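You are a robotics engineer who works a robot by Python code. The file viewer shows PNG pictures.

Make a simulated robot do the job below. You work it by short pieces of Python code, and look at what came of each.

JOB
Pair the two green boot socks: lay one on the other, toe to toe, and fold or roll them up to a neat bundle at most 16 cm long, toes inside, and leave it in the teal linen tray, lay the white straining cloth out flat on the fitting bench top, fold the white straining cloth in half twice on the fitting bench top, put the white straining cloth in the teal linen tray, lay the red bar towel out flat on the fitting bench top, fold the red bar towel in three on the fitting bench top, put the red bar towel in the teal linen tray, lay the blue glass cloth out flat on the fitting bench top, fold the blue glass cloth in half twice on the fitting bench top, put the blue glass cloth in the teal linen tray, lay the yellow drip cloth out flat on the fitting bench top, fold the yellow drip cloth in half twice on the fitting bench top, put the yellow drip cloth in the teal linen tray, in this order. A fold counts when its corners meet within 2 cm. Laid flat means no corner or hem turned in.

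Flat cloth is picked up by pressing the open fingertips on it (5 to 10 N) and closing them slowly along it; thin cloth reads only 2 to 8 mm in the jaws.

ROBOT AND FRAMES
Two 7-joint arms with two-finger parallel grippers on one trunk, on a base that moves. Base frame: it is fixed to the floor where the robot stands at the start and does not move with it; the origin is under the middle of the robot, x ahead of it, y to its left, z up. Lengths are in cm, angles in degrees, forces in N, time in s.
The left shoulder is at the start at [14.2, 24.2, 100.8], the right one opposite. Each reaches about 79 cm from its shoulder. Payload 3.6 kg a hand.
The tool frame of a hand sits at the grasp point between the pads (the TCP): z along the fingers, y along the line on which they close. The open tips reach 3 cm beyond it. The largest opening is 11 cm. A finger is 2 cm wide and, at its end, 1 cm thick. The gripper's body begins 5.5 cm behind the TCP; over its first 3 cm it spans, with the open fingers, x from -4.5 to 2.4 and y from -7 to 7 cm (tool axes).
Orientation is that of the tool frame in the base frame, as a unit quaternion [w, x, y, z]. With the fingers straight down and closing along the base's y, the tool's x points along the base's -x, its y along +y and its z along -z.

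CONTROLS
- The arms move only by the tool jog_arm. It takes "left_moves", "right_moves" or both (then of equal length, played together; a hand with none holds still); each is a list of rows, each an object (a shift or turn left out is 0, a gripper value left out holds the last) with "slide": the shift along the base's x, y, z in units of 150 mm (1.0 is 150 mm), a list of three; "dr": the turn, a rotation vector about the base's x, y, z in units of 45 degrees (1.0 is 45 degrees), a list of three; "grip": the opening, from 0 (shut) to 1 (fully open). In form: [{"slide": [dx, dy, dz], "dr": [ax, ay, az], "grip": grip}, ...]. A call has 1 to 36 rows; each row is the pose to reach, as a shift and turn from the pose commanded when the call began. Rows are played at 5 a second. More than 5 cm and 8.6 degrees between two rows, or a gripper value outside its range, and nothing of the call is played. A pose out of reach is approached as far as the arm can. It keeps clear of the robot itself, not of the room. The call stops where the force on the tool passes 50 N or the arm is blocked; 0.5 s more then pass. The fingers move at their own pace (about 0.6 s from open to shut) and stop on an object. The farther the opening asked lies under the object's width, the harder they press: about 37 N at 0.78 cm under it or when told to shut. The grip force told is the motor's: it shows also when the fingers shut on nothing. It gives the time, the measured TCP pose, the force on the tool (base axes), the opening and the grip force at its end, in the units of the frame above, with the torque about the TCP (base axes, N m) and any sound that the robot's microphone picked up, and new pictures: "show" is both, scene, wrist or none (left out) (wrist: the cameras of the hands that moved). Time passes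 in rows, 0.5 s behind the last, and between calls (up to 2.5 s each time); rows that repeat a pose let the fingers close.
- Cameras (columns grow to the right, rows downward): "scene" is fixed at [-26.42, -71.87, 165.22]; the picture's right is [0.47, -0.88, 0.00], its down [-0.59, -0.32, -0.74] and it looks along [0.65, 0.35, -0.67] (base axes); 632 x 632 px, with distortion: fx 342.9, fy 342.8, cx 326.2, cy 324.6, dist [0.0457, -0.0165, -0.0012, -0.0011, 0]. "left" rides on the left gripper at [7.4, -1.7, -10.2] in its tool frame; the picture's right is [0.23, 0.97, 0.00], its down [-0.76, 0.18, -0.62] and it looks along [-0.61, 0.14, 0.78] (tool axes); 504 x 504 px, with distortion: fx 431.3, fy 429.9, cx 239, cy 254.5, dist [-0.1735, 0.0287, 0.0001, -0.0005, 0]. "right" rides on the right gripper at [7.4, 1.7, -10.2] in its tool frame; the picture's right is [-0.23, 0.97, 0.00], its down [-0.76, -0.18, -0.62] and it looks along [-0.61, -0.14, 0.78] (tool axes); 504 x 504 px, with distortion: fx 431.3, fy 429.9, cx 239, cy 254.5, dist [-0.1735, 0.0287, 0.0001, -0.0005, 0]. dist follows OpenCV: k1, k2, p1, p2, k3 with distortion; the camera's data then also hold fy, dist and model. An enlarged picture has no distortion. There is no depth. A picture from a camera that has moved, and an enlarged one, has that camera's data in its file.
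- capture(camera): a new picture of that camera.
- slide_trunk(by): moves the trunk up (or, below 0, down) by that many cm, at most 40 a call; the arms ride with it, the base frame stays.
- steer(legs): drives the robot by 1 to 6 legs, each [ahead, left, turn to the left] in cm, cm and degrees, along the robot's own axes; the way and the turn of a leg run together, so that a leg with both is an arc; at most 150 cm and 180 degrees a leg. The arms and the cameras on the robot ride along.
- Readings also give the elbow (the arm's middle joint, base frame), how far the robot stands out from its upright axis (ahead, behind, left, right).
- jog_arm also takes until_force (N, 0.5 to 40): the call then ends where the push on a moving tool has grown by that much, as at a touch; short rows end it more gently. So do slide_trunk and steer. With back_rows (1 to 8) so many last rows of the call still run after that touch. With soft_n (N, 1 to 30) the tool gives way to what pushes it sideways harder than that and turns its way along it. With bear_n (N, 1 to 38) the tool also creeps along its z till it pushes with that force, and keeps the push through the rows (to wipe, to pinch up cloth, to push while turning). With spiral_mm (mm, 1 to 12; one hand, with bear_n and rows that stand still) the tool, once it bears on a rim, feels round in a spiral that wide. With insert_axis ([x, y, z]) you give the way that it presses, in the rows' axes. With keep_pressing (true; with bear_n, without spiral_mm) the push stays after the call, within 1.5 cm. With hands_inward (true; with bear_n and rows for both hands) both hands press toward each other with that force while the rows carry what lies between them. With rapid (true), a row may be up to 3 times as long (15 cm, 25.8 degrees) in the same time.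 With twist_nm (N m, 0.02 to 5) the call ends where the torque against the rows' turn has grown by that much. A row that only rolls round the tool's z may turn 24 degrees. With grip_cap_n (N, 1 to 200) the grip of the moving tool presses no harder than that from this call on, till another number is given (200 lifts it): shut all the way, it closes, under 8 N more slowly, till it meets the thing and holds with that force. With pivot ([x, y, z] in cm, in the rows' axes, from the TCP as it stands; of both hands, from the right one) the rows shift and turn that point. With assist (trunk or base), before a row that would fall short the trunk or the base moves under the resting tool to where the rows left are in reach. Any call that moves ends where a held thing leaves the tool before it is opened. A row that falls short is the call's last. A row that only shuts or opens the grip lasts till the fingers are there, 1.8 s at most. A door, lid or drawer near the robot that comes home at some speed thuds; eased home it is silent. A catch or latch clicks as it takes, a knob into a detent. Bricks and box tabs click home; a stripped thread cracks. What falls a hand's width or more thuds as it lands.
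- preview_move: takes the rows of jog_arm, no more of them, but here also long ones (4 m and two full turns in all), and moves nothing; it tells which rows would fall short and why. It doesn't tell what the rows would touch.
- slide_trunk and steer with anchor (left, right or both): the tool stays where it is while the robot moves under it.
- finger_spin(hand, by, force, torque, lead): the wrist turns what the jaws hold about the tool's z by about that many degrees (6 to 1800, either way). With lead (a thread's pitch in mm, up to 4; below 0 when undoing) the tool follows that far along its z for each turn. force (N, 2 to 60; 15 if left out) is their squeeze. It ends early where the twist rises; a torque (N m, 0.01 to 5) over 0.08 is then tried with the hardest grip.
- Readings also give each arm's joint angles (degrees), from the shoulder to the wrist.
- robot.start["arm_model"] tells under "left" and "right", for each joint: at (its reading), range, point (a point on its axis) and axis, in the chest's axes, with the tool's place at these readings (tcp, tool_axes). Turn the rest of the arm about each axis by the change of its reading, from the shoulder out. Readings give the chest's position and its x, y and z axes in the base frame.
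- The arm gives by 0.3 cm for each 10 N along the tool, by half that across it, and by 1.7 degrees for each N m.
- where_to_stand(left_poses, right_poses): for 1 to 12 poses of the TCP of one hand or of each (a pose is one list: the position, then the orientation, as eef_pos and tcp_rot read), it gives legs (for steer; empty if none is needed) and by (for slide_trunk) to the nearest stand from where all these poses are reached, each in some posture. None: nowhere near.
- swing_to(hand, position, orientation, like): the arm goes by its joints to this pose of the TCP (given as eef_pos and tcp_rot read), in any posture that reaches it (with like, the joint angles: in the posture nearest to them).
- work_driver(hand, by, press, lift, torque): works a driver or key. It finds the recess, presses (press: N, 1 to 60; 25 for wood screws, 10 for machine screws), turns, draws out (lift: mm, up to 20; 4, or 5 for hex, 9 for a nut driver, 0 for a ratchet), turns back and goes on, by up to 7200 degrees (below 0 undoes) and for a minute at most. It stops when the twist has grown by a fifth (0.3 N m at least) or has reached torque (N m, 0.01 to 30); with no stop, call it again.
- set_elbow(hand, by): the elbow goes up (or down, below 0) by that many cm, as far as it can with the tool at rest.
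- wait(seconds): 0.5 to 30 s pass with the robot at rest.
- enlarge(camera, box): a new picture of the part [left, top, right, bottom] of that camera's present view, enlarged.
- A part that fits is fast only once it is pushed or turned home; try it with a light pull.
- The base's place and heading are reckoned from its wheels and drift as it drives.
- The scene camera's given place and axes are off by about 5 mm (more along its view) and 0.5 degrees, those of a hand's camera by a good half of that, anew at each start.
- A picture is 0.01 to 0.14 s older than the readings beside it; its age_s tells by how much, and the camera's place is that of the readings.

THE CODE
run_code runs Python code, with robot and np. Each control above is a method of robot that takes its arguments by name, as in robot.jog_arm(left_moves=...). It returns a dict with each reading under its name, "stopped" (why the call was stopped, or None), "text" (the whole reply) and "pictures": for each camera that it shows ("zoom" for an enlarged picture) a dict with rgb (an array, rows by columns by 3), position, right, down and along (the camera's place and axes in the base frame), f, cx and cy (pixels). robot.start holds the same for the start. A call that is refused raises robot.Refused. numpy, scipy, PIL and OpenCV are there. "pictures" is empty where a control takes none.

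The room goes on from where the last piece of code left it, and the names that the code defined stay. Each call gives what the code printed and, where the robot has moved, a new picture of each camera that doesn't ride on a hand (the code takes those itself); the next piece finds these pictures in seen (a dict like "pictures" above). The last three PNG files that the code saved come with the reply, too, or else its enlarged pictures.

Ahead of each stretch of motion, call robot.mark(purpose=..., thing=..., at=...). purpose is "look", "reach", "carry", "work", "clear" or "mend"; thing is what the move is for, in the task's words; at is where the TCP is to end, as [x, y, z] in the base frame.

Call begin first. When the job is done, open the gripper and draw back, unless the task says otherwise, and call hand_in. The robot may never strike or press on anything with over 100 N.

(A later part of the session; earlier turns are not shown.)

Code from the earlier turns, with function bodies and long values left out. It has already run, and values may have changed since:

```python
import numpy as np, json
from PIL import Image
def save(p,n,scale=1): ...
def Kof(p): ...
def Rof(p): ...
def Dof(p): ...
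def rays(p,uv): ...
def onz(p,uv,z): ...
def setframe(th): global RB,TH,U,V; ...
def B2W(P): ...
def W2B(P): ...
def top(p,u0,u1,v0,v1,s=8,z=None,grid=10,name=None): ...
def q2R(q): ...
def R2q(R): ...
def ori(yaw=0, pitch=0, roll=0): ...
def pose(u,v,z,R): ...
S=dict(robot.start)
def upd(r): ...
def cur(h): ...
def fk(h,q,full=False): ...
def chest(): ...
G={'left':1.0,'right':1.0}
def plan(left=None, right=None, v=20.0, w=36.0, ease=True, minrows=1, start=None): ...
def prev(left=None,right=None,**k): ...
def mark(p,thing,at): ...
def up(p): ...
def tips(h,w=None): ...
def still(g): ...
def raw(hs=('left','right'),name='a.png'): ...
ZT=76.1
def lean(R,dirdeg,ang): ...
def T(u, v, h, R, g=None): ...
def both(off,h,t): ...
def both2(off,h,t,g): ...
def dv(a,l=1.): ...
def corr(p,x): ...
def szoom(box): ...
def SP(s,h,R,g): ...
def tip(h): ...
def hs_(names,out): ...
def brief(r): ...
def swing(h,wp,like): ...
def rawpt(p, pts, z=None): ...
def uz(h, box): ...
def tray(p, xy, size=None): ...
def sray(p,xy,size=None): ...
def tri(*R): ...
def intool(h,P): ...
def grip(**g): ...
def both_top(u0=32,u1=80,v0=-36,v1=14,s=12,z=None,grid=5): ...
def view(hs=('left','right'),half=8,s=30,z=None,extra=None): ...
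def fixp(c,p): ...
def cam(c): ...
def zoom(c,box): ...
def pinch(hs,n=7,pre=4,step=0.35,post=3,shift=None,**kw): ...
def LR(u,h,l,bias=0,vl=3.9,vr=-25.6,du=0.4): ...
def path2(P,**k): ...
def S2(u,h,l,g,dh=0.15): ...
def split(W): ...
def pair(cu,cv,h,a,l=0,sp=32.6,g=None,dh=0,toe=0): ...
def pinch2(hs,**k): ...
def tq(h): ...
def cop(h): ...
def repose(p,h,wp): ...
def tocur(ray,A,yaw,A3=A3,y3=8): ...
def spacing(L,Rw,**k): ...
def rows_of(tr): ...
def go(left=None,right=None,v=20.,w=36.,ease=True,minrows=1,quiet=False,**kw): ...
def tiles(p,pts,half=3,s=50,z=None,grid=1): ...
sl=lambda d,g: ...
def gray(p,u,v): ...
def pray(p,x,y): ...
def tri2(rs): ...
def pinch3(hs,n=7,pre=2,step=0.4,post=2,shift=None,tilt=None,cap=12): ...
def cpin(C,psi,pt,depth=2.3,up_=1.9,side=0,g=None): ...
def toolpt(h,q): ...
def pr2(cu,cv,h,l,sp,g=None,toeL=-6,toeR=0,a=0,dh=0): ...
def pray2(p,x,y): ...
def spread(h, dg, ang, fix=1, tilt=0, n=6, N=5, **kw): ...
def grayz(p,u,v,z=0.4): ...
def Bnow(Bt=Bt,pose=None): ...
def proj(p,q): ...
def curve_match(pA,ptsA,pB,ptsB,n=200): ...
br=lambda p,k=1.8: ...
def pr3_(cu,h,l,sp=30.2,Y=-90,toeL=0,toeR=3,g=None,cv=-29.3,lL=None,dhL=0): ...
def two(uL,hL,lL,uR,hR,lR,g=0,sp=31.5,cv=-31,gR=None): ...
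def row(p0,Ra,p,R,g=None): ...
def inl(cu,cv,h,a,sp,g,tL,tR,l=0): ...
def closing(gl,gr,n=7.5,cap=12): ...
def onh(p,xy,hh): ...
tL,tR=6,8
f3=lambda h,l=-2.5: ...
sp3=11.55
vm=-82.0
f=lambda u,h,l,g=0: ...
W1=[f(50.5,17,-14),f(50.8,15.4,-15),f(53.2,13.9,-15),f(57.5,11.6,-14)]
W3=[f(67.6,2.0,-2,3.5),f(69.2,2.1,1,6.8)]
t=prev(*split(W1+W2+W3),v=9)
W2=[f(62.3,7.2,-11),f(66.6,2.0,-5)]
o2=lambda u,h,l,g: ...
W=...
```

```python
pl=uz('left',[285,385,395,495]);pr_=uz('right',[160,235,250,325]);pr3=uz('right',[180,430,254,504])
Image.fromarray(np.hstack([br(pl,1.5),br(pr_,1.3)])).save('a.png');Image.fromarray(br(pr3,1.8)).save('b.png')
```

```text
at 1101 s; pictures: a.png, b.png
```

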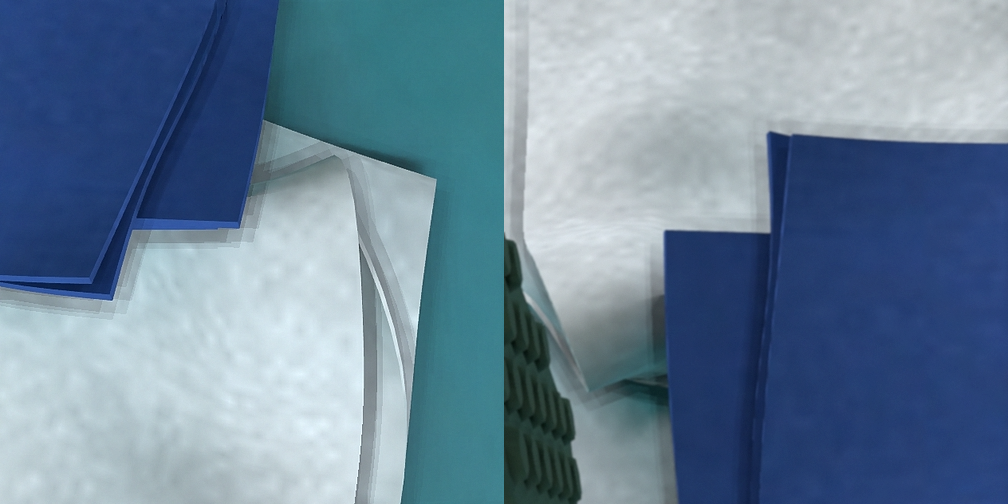

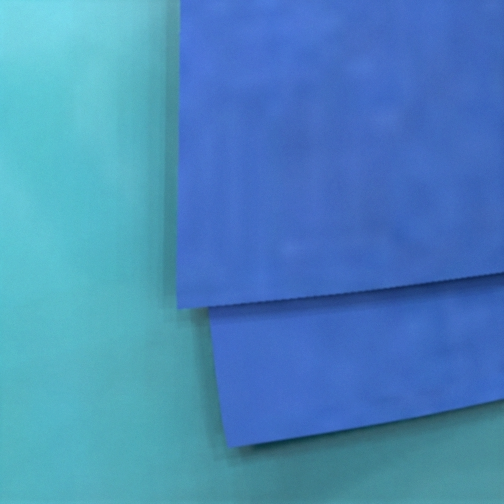

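```python
P=[tri(tray(pl,a_),tray(pr_,(b_[0]-504,b_[1]))) for a_,b_ in [((93,280),(792,135)),((112,298),(768,132)),((240,226),(665,232)),((340,155),(588,392))]]
for p_ in P:print(p_)
Q=np.array([p_[0] for p_ in P]);print(np.linalg.norm(Q[:3,None]-Q[None,:3],axis=2).round(2))
print(onh(pl,(436,180),0.6),onh(pr3,(178,308),0.9),onh(pr3,(228,447),0.55))
```

```text
(array([ 56.39, -73.  ,   2.61]), [0.05, 0.05])
(array([ 56.08, -72.84,   2.6 ]), [0.03, 0.03])
(array([ 54.47, -74.21,   2.59]), [0.02, 0.02])
(array([ 53.01, -75.92,   1.74]), [0.06, 0.06])
[[0.   0.35 2.27]
 [0.35 0.   2.12]
 [2.27 2.12 0.  ]]
[ 51.19 -76.41   0.6 ] [ 53.36 -88.36   0.9 ] [ 53.63 -89.59   0.55]
at 1101 s; pictures: none, as the robot has not moved
```

```python
mark('mend','blue glass cloth',[56,-87,ZT+3.8])
RL=lean(ori(-90,4),0,-5);RR=ori(90,12)
L=[T(53.5,-75.3,7,RL,3),T(52.6,-75.8,3.6,RL,3)];R=[T(57,-86.2,7,RR,1.0),T(56.8,-86,2.4,RR,0.6)]
t=prev(L+[T(52.6,-75.8,0.8,RL,3),T(52.6,-75.8,0.8,RL,3)],R+[T(56.8,-86,0.6,RR,0.6),T(56.3,-87.3,0.6,RR,0.6)],v=10)
if 'every' in t:
    r=go(L,R,v=10)
    view(z=ZT+2.2,half=6,s=40)
```

```text
10 rows: every row is in reach
l tip=[ 52.71 -75.56   3.52] F=[ 0.4 -0.3  0.4] w=3.17 gf=0 q=[68, 15, -80, 99, 101, -112, 26] elb=[ 43. -46. 102.]
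r tip=[ 56.85 -85.9    2.56] F=[ 0.2  0.1 -0.3] w=2.87 gf=0 q=[87, 36, -104, 106, 96, -72, 3] elb=[  44. -116.  110.]
t=1104.1 stopped=None chest=[ 18.6 -76.2 117.2] []
at 1104 s; pictures: scene, t.png, a.png, b.png
```

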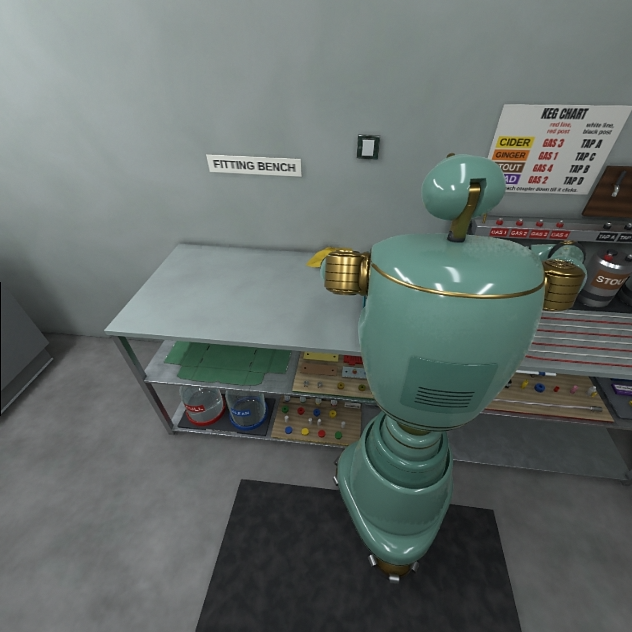

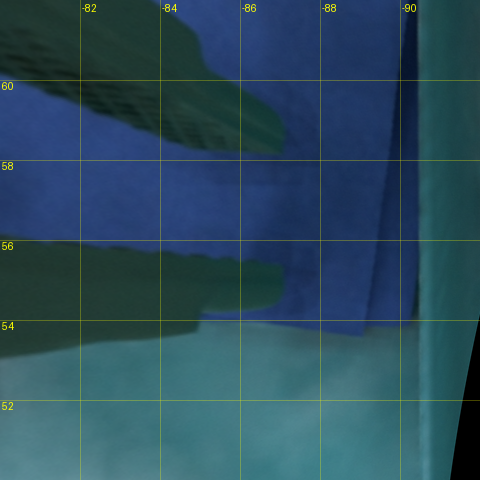

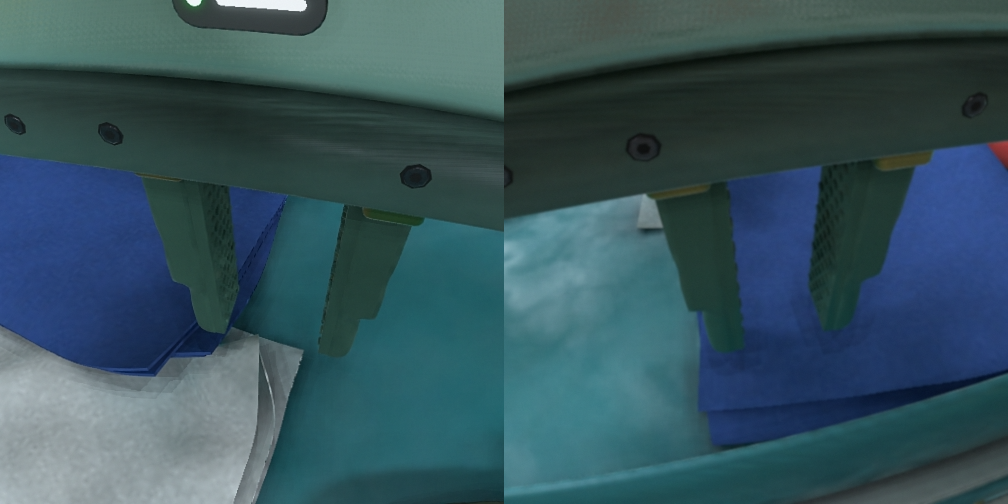

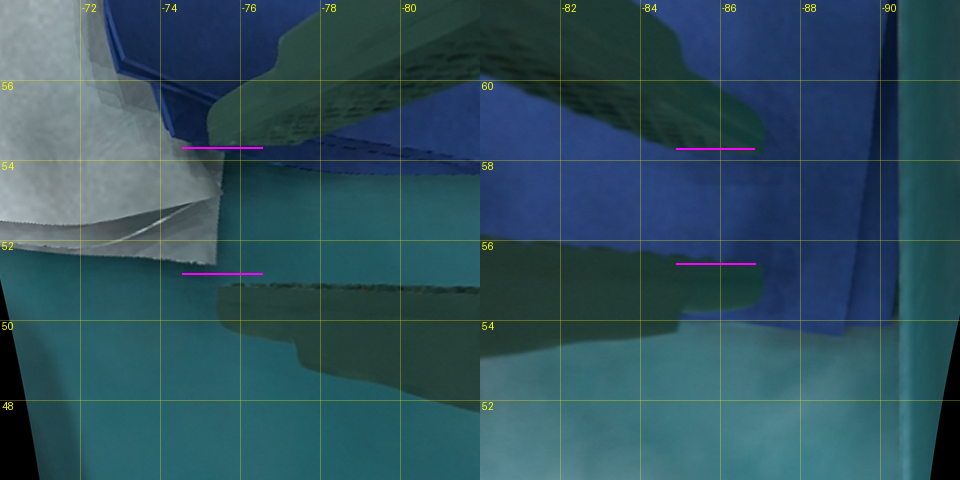

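```python
RL=lean(ori(-96,0),0,-5)
L=[T(52.25,-75.0,3.0,RL,3.15)];t=prev(L+[T(52.25,-75.0,0.8,RL,3.15)],[T(56.8,-86,0.6,RR,0.6)]*2,v=5)
if 'every' in t:
    r=go(L+[T(52.25,-75.0,0.3,RL,3.15)],None,v=4,until_force=3,quiet=True)
    r=upd(robot.jog_arm(left_moves=[still(G['left'])]*3,bear_n=6,keep_pressing=True));brief(r);print(cop('left'))
    pl=uz('left',[130,260,310,440]);Image.fromarray(br(pl,1.6)).save('a.png')
```

```text
6 rows: every row is in reach
l tip=[ 52.06 -75.06   0.96] F=[0.6 0.9 1.5] w=3.18 gf=0 q=[67, 14, -83, 96, 99, -113, 21] elb=[ 43. -47. 101.]
r tip=[ 56.66 -85.86   2.64] F=[ 0.1  0.2 -0.7] w=0.51 gf=0 q=[87, 36, -104, 106, 96, -72, 4] elb=[  44. -116.  110.]
t=1107.2 stopped=stopped in row 6 (left hand): the force on the tool changed by as much as was asked; the commanded pose now lies on the row's line, as far along as the tool got chest=[ 18.6 -76.2 117.2] ["stopped in row 6 (left hand): the force on the tool changed by as much as was asked; the commanded pose now lies on the row's line, as far along as the tool got"]
l tip=[ 52.15 -75.1    0.93] F=[0.6 0.9 5.7] w=3.18 gf=0 q=[67, 14, -83, 96, 99, -113, 21] elb=[ 43. -47. 101.]
r tip=[ 56.67 -85.88   2.64] F=[-0.5 -0.7  0.7] w=0.51 gf=0 q=[87, 36, -104, 106, 96, -72, 4] elb=[  44. -116.  110.]
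t=1108.0 stopped=None chest=[ 18.6 -76.2 117.2] ['left_mean force: [0.14, 1.19, 4.4]', 'left_still pressing with: 6', 'right_mean force: [0.23, -0.07, -0.36]']
(2.76, 5.7)
at 1108 s; pictures: scene, a.png
```

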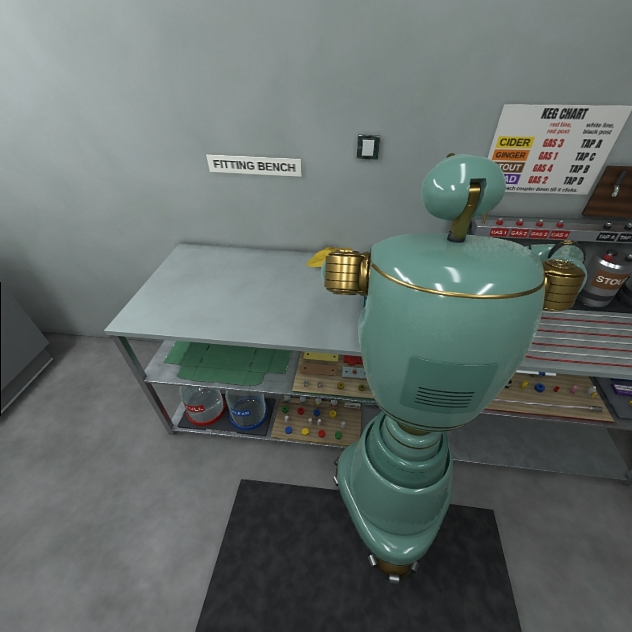

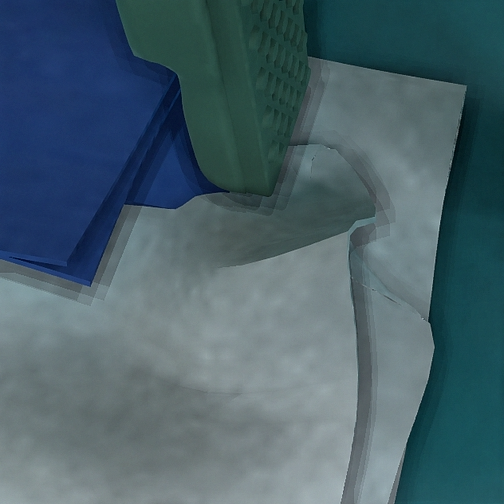

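```python
r=go(None,[T(56.7,-85.8,1.4,RR,0.55),T(56.7,-85.8,0.1,RR,0.55)],v=3,until_force=1.8,quiet=True)
N=5
r=upd(robot.jog_arm(right_moves=[still(G['right'])]+[sl([-0.35*k/N,-1.45*k/N,0],G['right']) for k in range(1,N+1)],bear_n=2.5));brief(r)
pl=uz('left',[130,260,310,440]);pr_=uz('right',[170,290,330,450]);Image.fromarray(np.hstack([br(pl,1.6),br(pr_,1.8)])).save('a.png')
```

```text
l tip=[ 52.16 -75.1    0.93] F=[0.4 0.5 4.9] w=3.18 gf=0 q=[67, 14, -83, 96, 99, -113, 21] elb=[ 43. -47. 101.]
r tip=[ 56.83 -85.8    1.04] F=[0.1 0.8 0.9] w=0.51 gf=0 q=[85, 35, -104, 104, 94, -71, 3] elb=[  44. -116.  109.]
t=1109.7 stopped=stopped in row 5 (right hand): the force on the tool changed by as much as was asked; the commanded pose now lies on the row's line, as far along as the tool got chest=[ 18.6 -76.2 117.2] ['left_still pressing with: 6', "stopped in row 5 (right hand): the force on the tool changed by as much as was asked; the commanded pose now lies on the row's line, as far along as the tool got"]
l tip=[ 52.14 -75.13   0.93] F=[ 0.7 -0.3  5. ] w=3.18 gf=0 q=[67, 14, -83, 96, 99, -113, 21] elb=[ 43. -47. 101.]
r tip=[ 56.51 -87.21   0.86] F=[-0.6  1.5  3.9] w=0.51 gf=0 q=[85, 38, -104, 106, 93, -70, 2] elb=[  43. -117.  109.]
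t=1111.4 stopped=None chest=[ 18.6 -76.2 117.2] ['left_still pressing with: 6']
at 1111 s; pictures: scene, a.png
```

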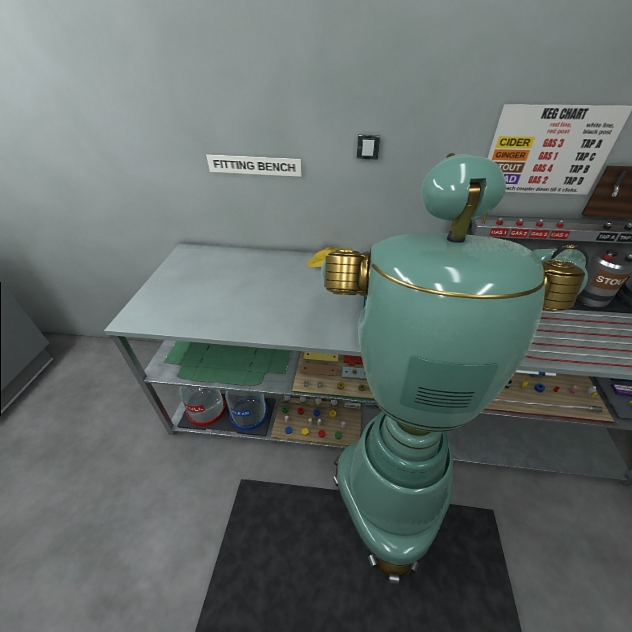

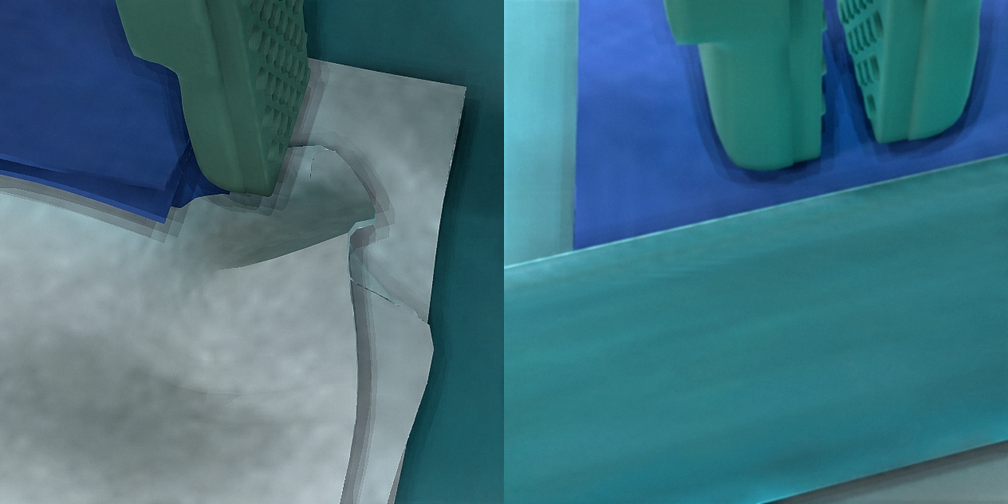

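```python
mark('clear','blue glass cloth',[57,-80,ZT+16])
L=[T(51.9,-75.0,4.5,RL,3.3),T(55,-73.5,13,lean(ori(-90,4),0,-4),5.5)];R=[T(56.5,-87.0,4.5,RR,0.8),T(57.5,-87,14,lean(ori(90,4),0,-4),5.5)]
r=go(L,R,v=10)
ps=both_top(46,78,-94,-62,s=15,grid=2,z=ZT+1.5)
```

```text
l tip=[ 54.99 -73.55  12.72] F=[ 0.1 -0.7  0. ] w=5.48 gf=0 q=[82, 19, -79, 103, 118, -117, 30] elb=[ 46. -44. 108.]
r tip=[ 57.41 -86.94  13.86] F=[-0.1 -0.1  0.4] w=5.51 gf=0 q=[104, 34, -103, 108, 121, -90, 10] elb=[  45. -115.  119.]
t=1114.0 stopped=None chest=[ 18.6 -76.2 117.2] []
at 1114 s; pictures: scene, t2.png, a.png, b.png
```

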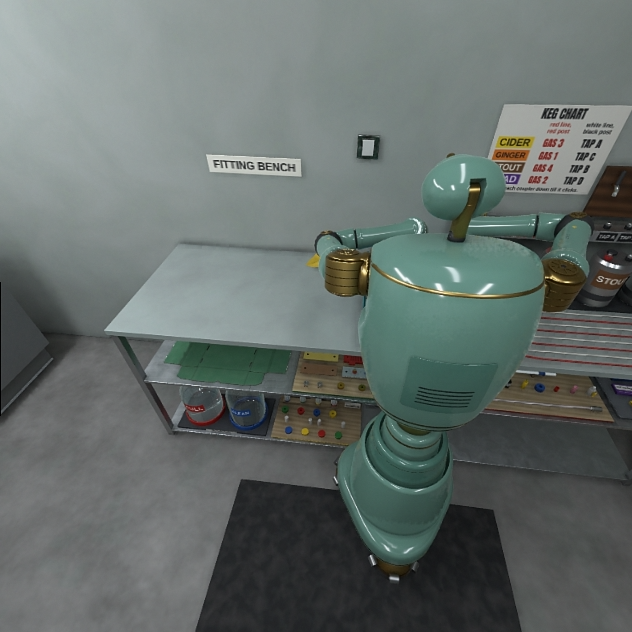

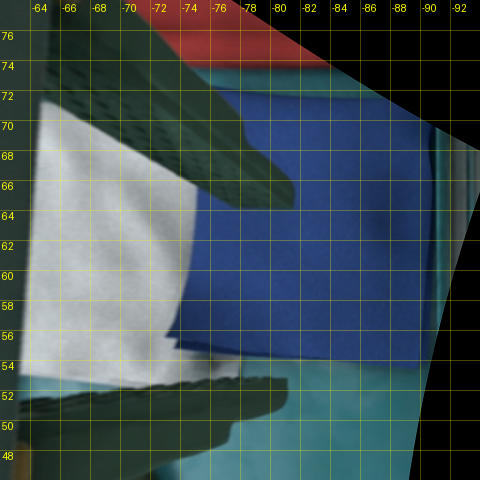

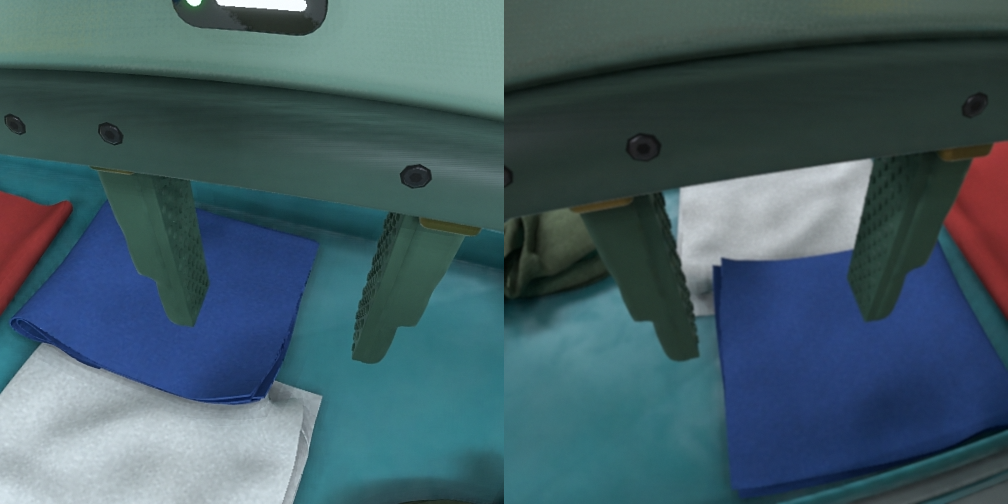

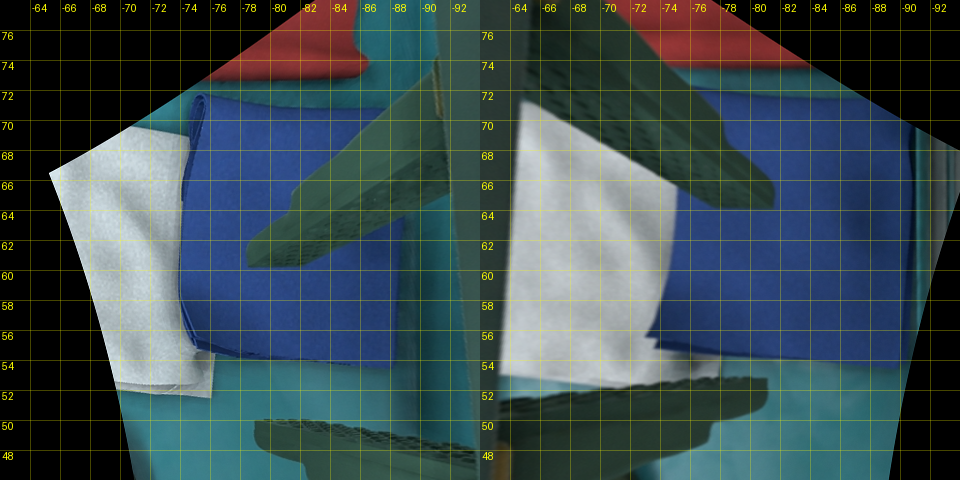

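```python
pl=uz('left',[225,345,335,455]);pr_=uz('right',[170,240,260,330])
Image.fromarray(np.hstack([br(pl,1.4),br(pr_,1.3)])).save('a.png')
pz=szoom([300,235,360,295]);Image.fromarray(pz['rgb']).save('b.png')
```

```text
at 1114 s; pictures: a.png, b.png
```

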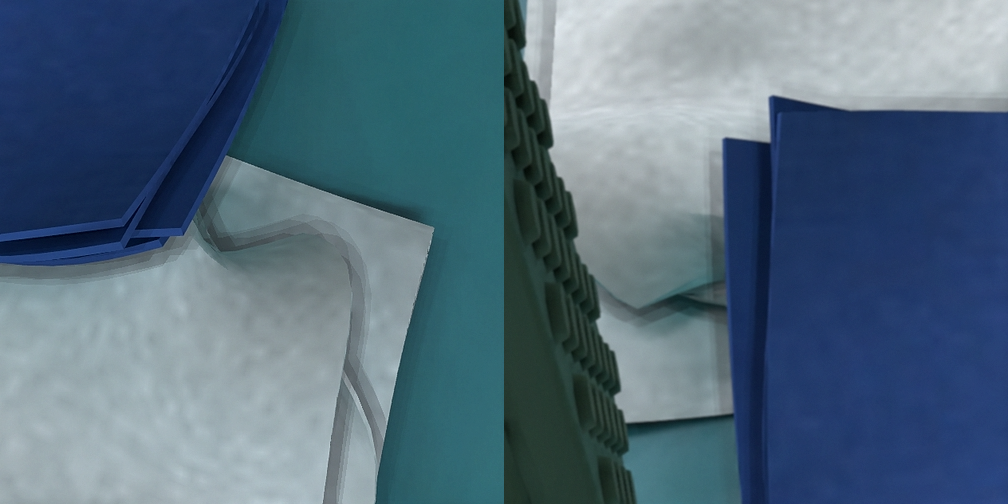

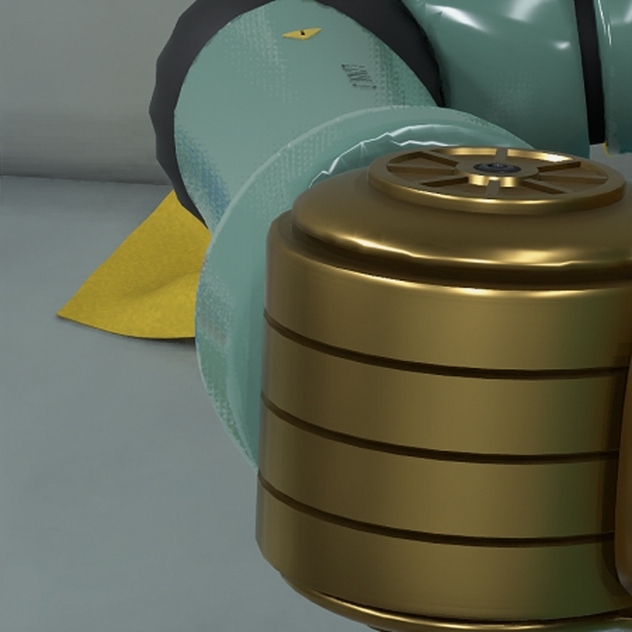

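```python
mark('reach','yellow drip cloth',[84,-34,ZT+3])
L=[T(71,-73,19,ori(-5,10),4.6)];R=[T(68,-93,19,ori(25,10),4.6)]
t=prev(L,R,v=15,w=45)
if 'every' in t:
    go(L,R,v=15,w=45,quiet=True)
    r=upd(robot.steer(legs=[[0,40,0]]));brief(r);print(S['robot x, y, heading'])
    ps=both_top(70,100,-62,-26,s=14,grid=2)
```

```text
12 rows: every row is in reach
l tip=[ 70.56 -33.1   19.04] F=[-0.6 -0.3  0.3] w=4.59 gf=0 q=[97, 11, -83, 75, 111, -109, 93] elb=[ 47.  -9. 116.]
r tip=[ 67.6  -53.27  19.01] F=[-0.3  0.4  0.2] w=4.60 gf=0 q=[115, 38, -110, 97, 119, -83, 57] elb=[ 43. -77. 123.]
t=1120.1 stopped=None chest=[ 18.1 -36.4 117.3] []
[21.94, -30.43, 22.9]
at 1120 s; pictures: scene, t2.png, a.png, b.png
```

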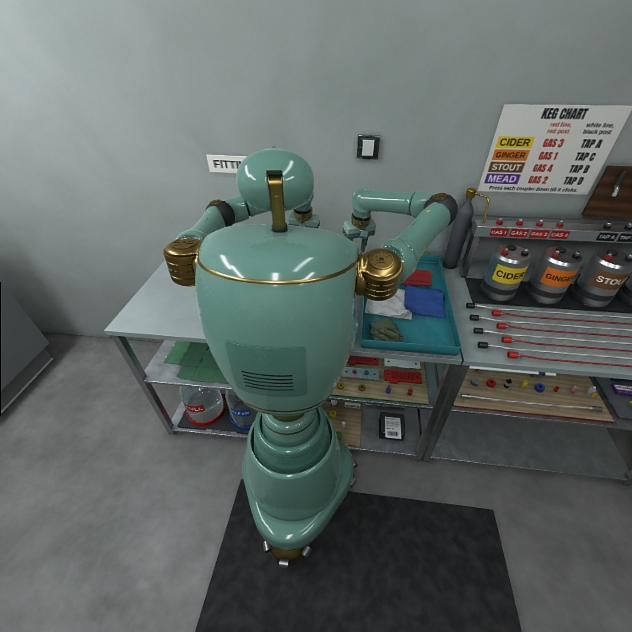

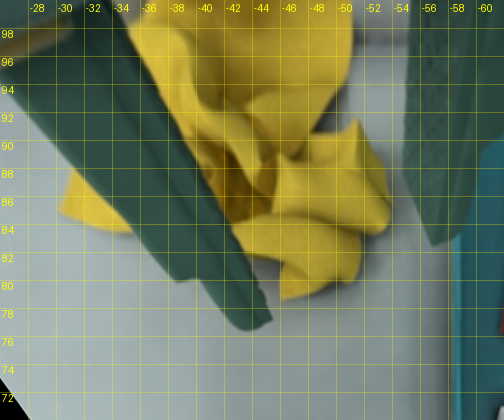

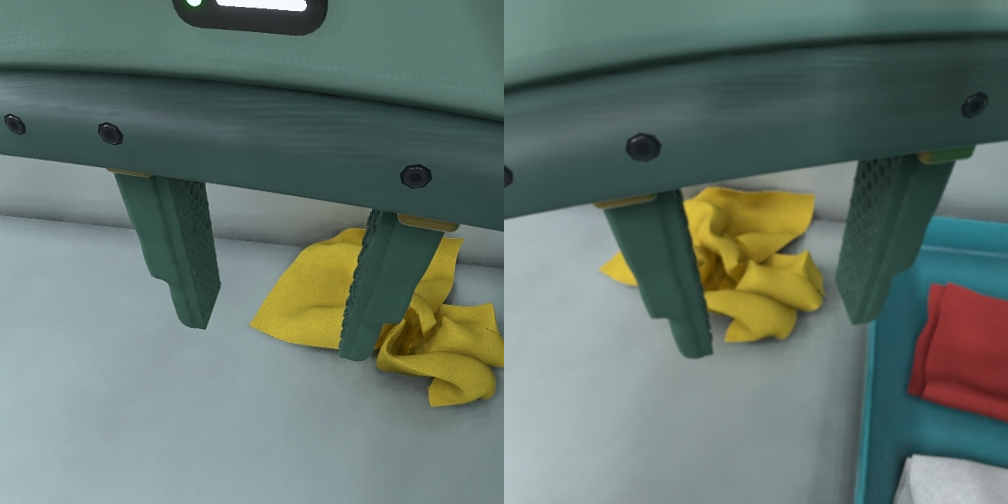

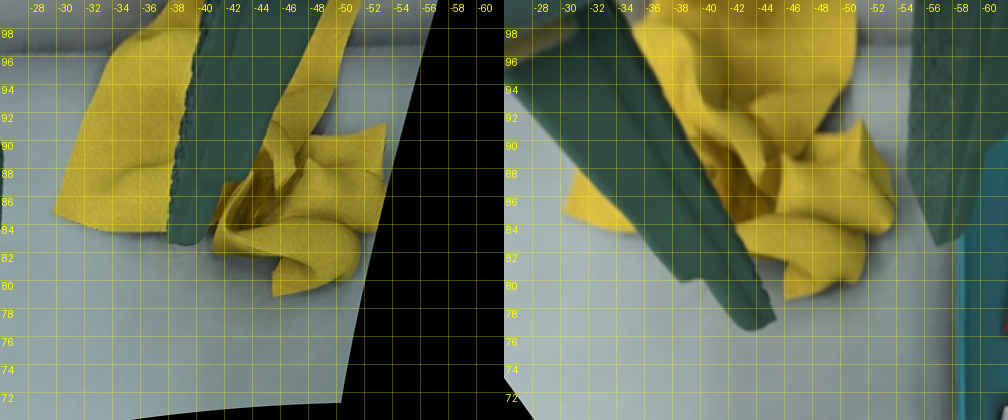

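```python
pl=uz('left',[350,270,504,424]);pr_=uz('right',[170,180,340,350])
Image.fromarray(np.hstack([br(pl,1.25),br(pr_,1.2)])).save('a.png')
pl2=uz('left',[240,215,400,375]);Image.fromarray(br(pl2,1.25)).save('b.png');Y1={'L':pl,'R':pr_,'L2':pl2}
```

```text
at 1120 s; pictures: a.png, b.png
```

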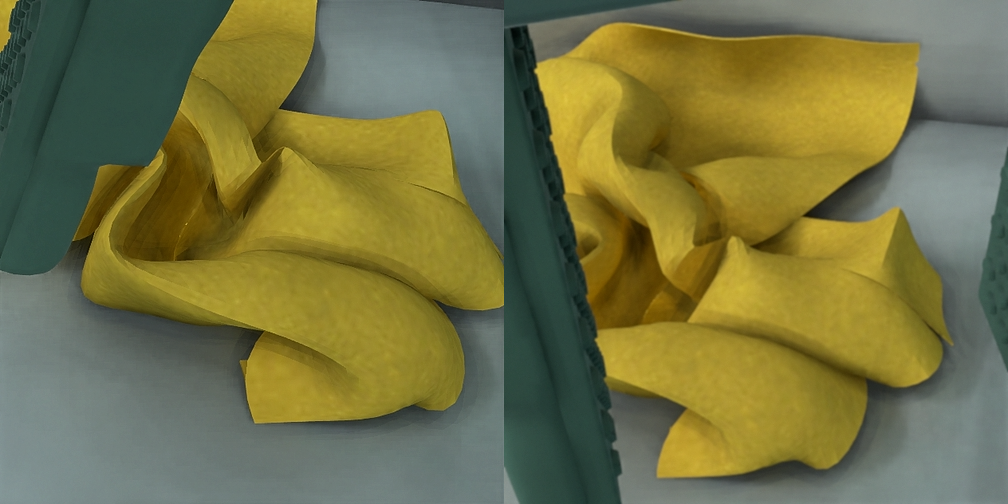

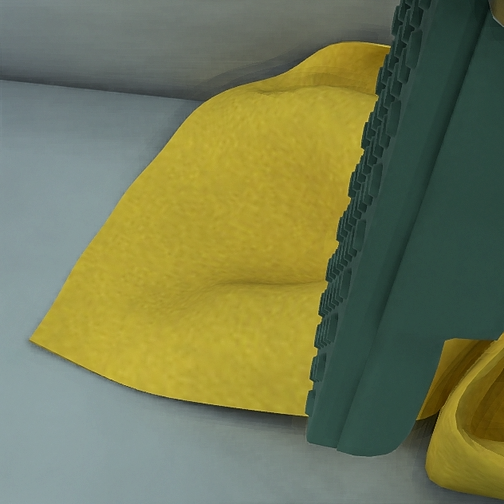

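```python
for a_,b_ in [((255,423),(657,476)),((440,111),(897,208)),((285,148),(736,238))]:print(tri(tray(Y1['L'],a_),tray(Y1['R'],(b_[0]-504,b_[1]))))
print(tri(tray(Y1['L2'],(28,341)),tray(ps['right'],(599-504,269))))
top(Y1['L'],76,88,-54,-42,s=40,grid=1,name='/tmp/t1.png',z=ZT+.3);top(Y1['R'],76,88,-54,-42,s=40,grid=1,name='/tmp/t2.png',z=ZT+.3);hs_(['/tmp/t1.png','/tmp/t2.png'],'a.png')
print(prev([T(86.8,-32.4,0.6,ori(-20,32),0.3)],[T(80.3,-47,0.4,ori(0,15),0.3)]))
```

```text
(array([ 79.27, -45.84,  -0.85]), [0.03, 0.03])
(array([ 88.58, -51.8 ,   2.69]), [0.0, 0.0])
(array([ 86.39, -46.82,   2.57]), [0.02, 0.02])
(array([ 85.49, -29.64,  -0.81]), [0.07, 0.07])
8 rows: left hand would fall short: row 6, 7, 8 (row 6: the arm is stretched; short by 3.9 cm and 4.0 degrees; the last pose is in reach with the trunk moved by -20.0 cm; with assist the robot looks for a place from which the rows are in reach)
right hand would fall short: row 7, 8 (row 7: the arm is stretched; short by 1.1 cm and 1.0 degrees; the last pose is in reach with the trunk moved by -15.0 cm; with assist the robot looks for a place from which the rows are in reach)
left hand would fall short: row 6, 7, 8 (row 6: the arm is stretched; short by 3.9 cm and 4.0 degrees; the last pose is in reach with the trunk moved by -20.0 cm; with assist the robot looks for a place from which the rows are in reach)
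right hand would fall short: row 7, 8 (row 7: the arm is stretched; short by 1.1 cm and 1.0 degrees; the last pose is in reach with the trunk moved by -15.0 cm; with assist the robot looks for a place from which the rows are in reach)
at 1120 s; pictures: scene, t1.png, t2.png, a.png
```

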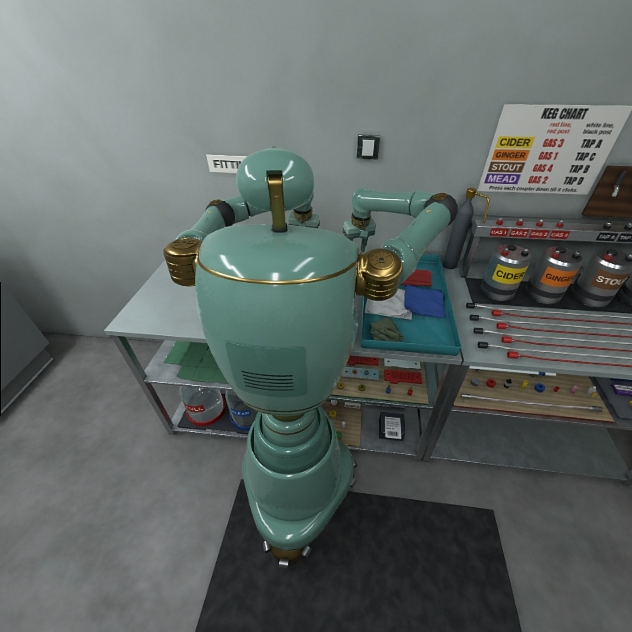

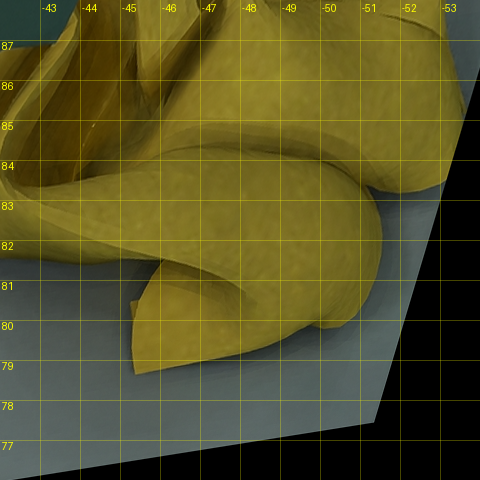

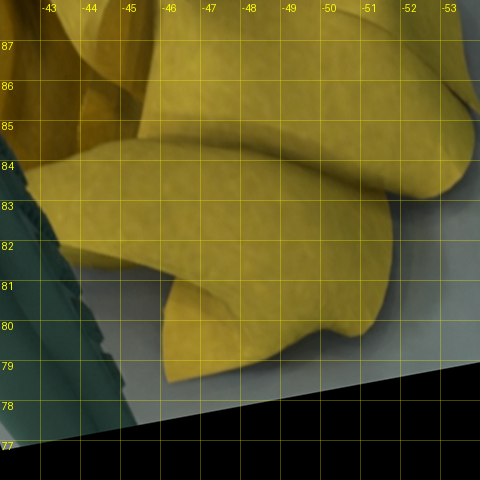

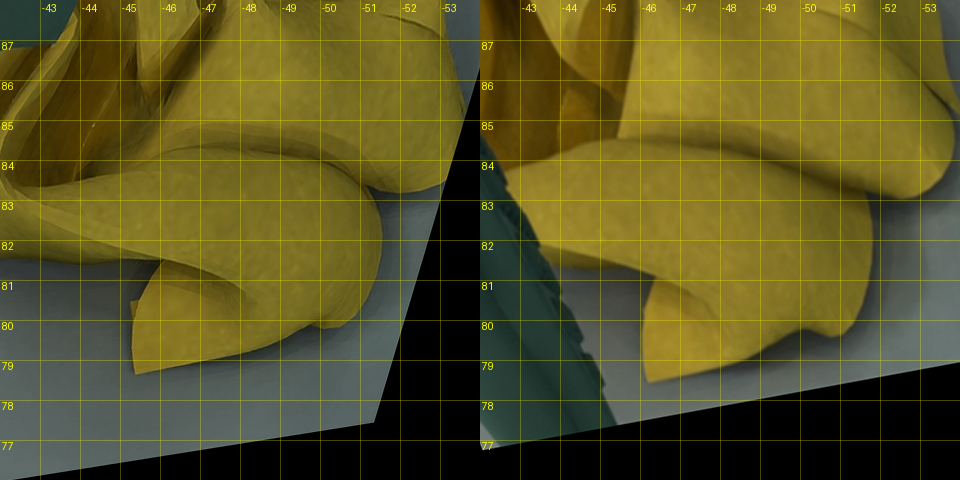

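```python
r=upd(robot.slide_trunk(by=-13));brief(r)
RA=ori(-18,28);RD=ori(5,15)
L=[T(80,-32,5.5,ori(-14,22),1.5),T(86.9,-32.2,2.2,RA,0.4)];R=[T(75,-49.5,5,ori(12,13),1.5),T(79.9,-47.1,2.4,RD,0.4)]
t=prev(L+[T(86.9,-32.2,0.3,RA,0.4)],R+[T(79.9,-47.1,0.2,RD,0.4)],v=10)
if 'every' in t:
    r=go(L,R,v=9,grip_cap_n=30)
    view(z=ZT+0.2,half=6,s=40)
```

```text
l tip=[ 70.52 -33.14   6.19] F=[ 0.8 -0.3 -0.6] w=4.59 gf=0 q=[107, 16, -85, 90, 113, -110, 103] elb=[ 52.  -6. 103.]
r tip=[ 67.5  -53.34   6.1 ] F=[ 0.3 -0.2  0.2] w=4.60 gf=0 q=[114, 44, -94, 110, 115, -96, 71] elb=[ 46. -80. 106.]
t=1122.3 stopped=None chest=[ 23.1 -36.5 104. ] []
11 rows: every row is in reach
l tip=[ 87.02 -32.28   2.04] F=[-0.1  1.3  0.7] w=0.39 gf=0 q=[97, 8, -76, 57, 82, -82, 54] elb=[ 52. -11.  98.]
r tip=[ 80.01 -47.34   2.31] F=[-0.1  0.1  0.3] w=0.41 gf=0 q=[109, 22, -95, 76, 105, -89, 77] elb=[ 52. -69. 104.]
t=1126.0 stopped=None chest=[ 23.1 -36.5 103.9] []
at 1126 s; pictures: scene, t.png, a.png, b.png
```

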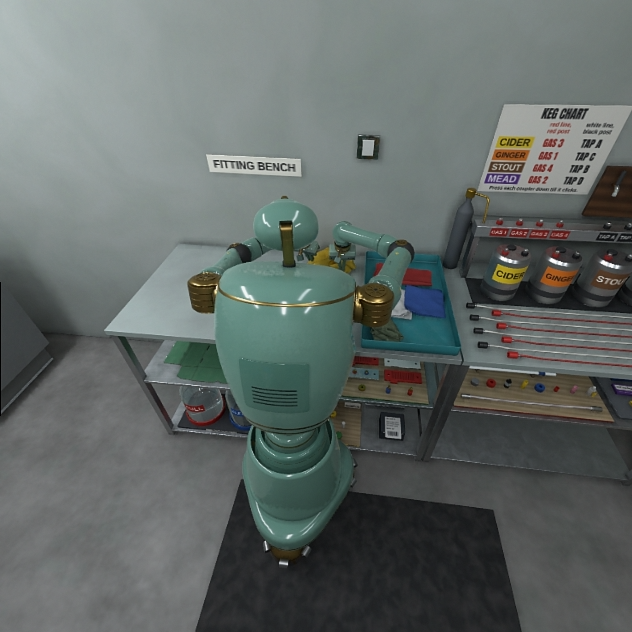

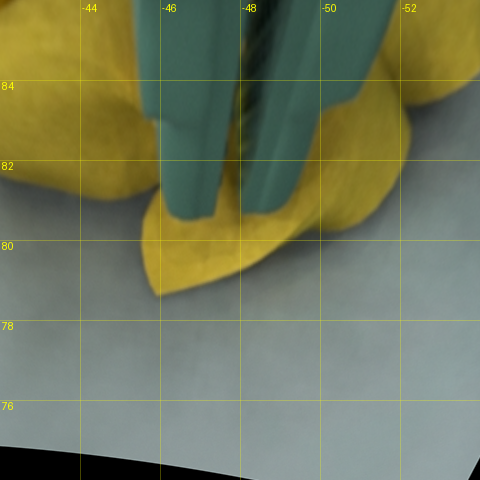

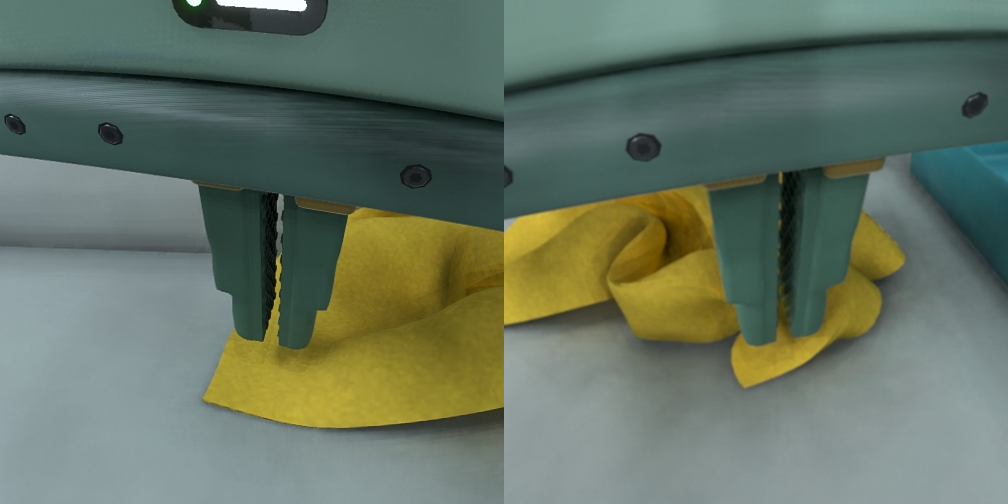

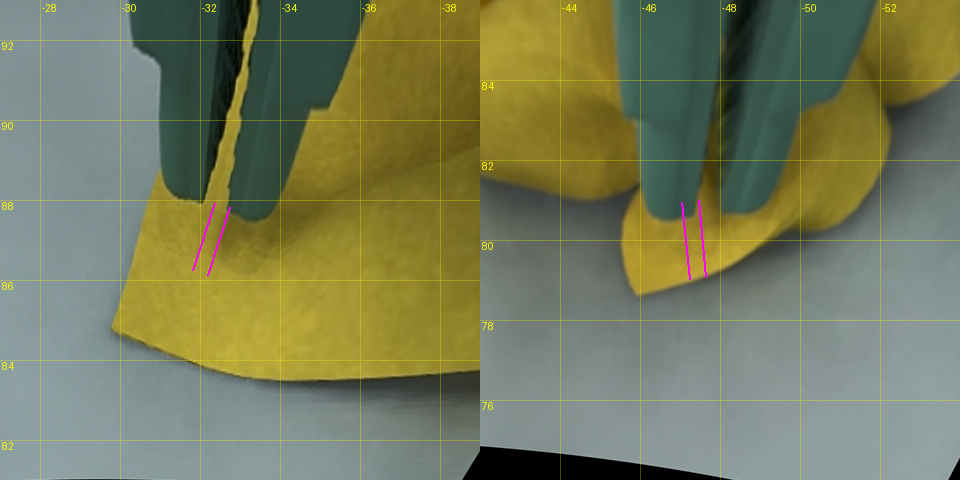

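```python
r=go([T(86.7,-32.2,0.9,RA,0.4),T(86.7,-32.2,0,RA,0.4)],[T(80.4,-47.0,0.7,RD,0.4),T(80.4,-47.0,-0.2,RD,0.4)],v=3,until_force=3,quiet=True)
r=upd(robot.jog_arm(left_moves=[still(G['left'])]*3,right_moves=[still(G['right'])]*3,bear_n=4));brief(r)
hl,hr=tip('left')[2],tip('right')[2]
mark('work','yellow drip cloth',[62,-34,ZT+3])
L=[T(78,-28.5,hl-0.08,ori(-14,22),0.4),T(70,-25,hl-0.2,ori(-10,15),0.4),T(62,-23.5,hl-0.3,ori(-6,8),0.4)]
R=[T(75,-47.3,hr-0.03,ori(20,13),0.4),T(69,-47.3,hr-0.08,ori(42,10),0.4),T(62,-47.3,hr-0.12,ori(62,7),0.4)]
t=prev(L,R,v=7)
if 'every' in t:
    r=go(L,R,v=7,bear_n=4)
    ps=both_top(56,98,-60,-16,s=11,grid=2)
```

```text
l tip=[ 86.71 -32.15   0.5 ] F=[0.6 0.4 2.1] w=0.39 gf=0 q=[96, 9, -79, 59, 82, -78, 55] elb=[ 52. -10.  98.]
r tip=[ 80.34 -46.91   0.07] F=[-1.1  1.2  0.2] w=0.41 gf=0 q=[106, 21, -95, 74, 103, -87, 77] elb=[ 52. -69. 102.]
t=1127.9 stopped=stopped in row 6 (right hand): the force on the tool changed by as much as was asked; the commanded pose now lies on the row's line, as far along as the tool got chest=[ 23.  -36.5 103.8] ["stopped in row 6 (right hand): the force on the tool changed by as much as was asked; the commanded pose now lies on the row's line, as far along as the tool got"]
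l tip=[ 86.73 -32.15   0.5 ] F=[-1.4  0.2  3.2] w=0.39 gf=0 q=[96, 9, -79, 58, 82, -78, 54] elb=[ 52. -10.  98.]
r tip=[ 80.35 -46.92   0.07] F=[-0.5  0.4  4.2] w=0.39 gf=0 q=[106, 21, -95, 74, 102, -87, 77] elb=[ 52. -69. 102.]
t=1128.7 stopped=None chest=[ 23.  -36.3 104. ] ['left_mean force: [-0.07, 0.1, 1.92]', 'right_mean force: [-0.58, 0.33, 2.56]']
20 rows: every row is in reach
l tip=[ 62.39 -23.72   0.32] F=[ 2.3 -0.2 10.1] w=0.39 gf=0 q=[100, 37, -88, 117, 106, -105, 107] elb=[ 48.   4. 100.]
r tip=[ 62.18 -47.15   0.04] F=[3.2 2.6 6.4] w=0.40 gf=0 q=[104, 38, -93, 114, 109, -94, 43] elb=[ 48. -77. 101.]
t=1133.2 stopped=None chest=[ 23.  -36.3 103.9] []
at 1133 s; pictures: scene, t2.png, a.png, b.png
```

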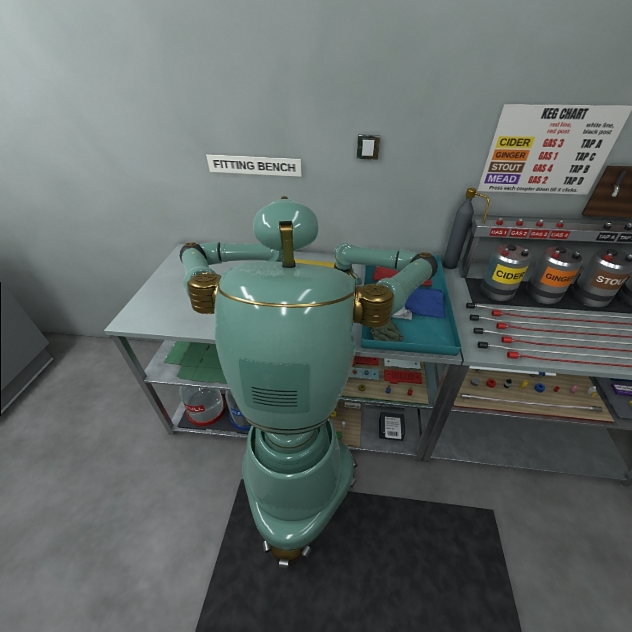

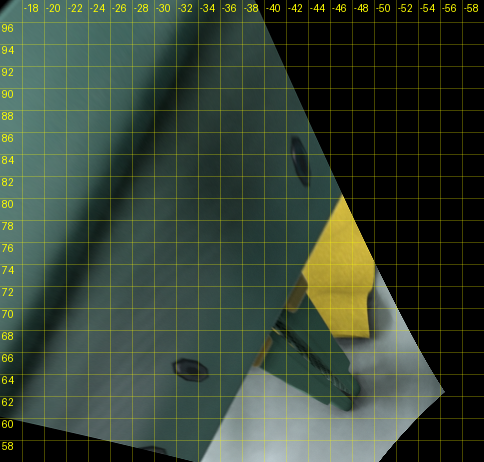

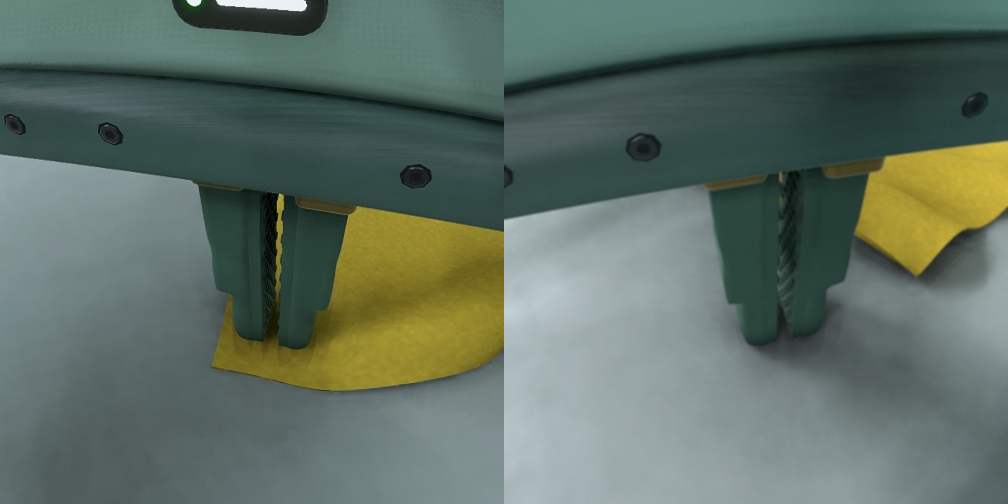

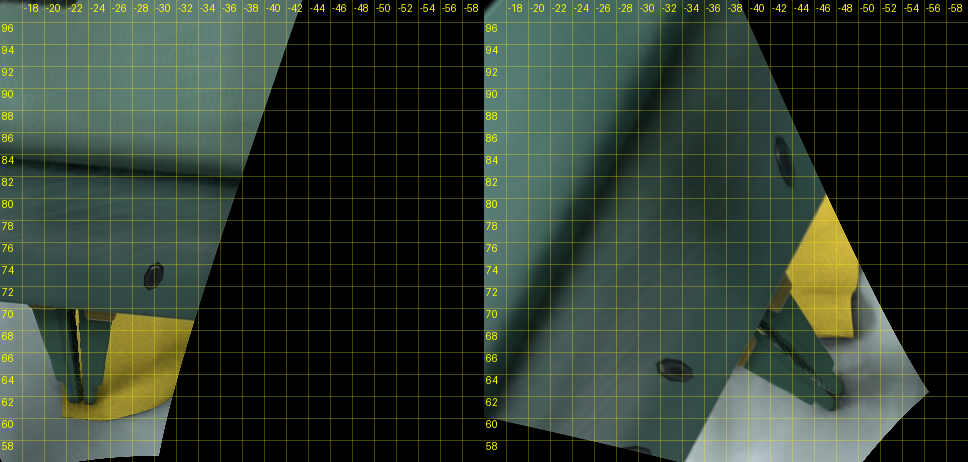

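```python
R=[T(62,-47,4,ori(55,7),1.5),T(63,-45,21,ori(25,8),7)]
t=prev(None,R,v=14)
if 'every' in t:
    r=go(None,R,v=14)
    p=cam('right');Image.fromarray(br(p,1.1)).save('a.png');top(p,56,98,-60,-16,s=14,grid=2,name='b.png')
```

```text
9 rows: every row is in reach
l tip=[ 62.34 -23.69   0.32] F=[ 1.2 -0.7  9.4] w=0.39 gf=0 q=[100, 37, -88, 117, 106, -105, 107] elb=[ 47.   5. 100.]
r tip=[ 63.12 -45.25  20.76] F=[ 0.9  0.6 -0.1] w=7.04 gf=0 q=[138, 30, -96, 106, 143, -105, 83] elb=[ 47. -73. 117.]
t=1135.8 stopped=None chest=[ 23.  -36.3 103.9] []
at 1136 s; pictures: scene, a.png, b.png
```

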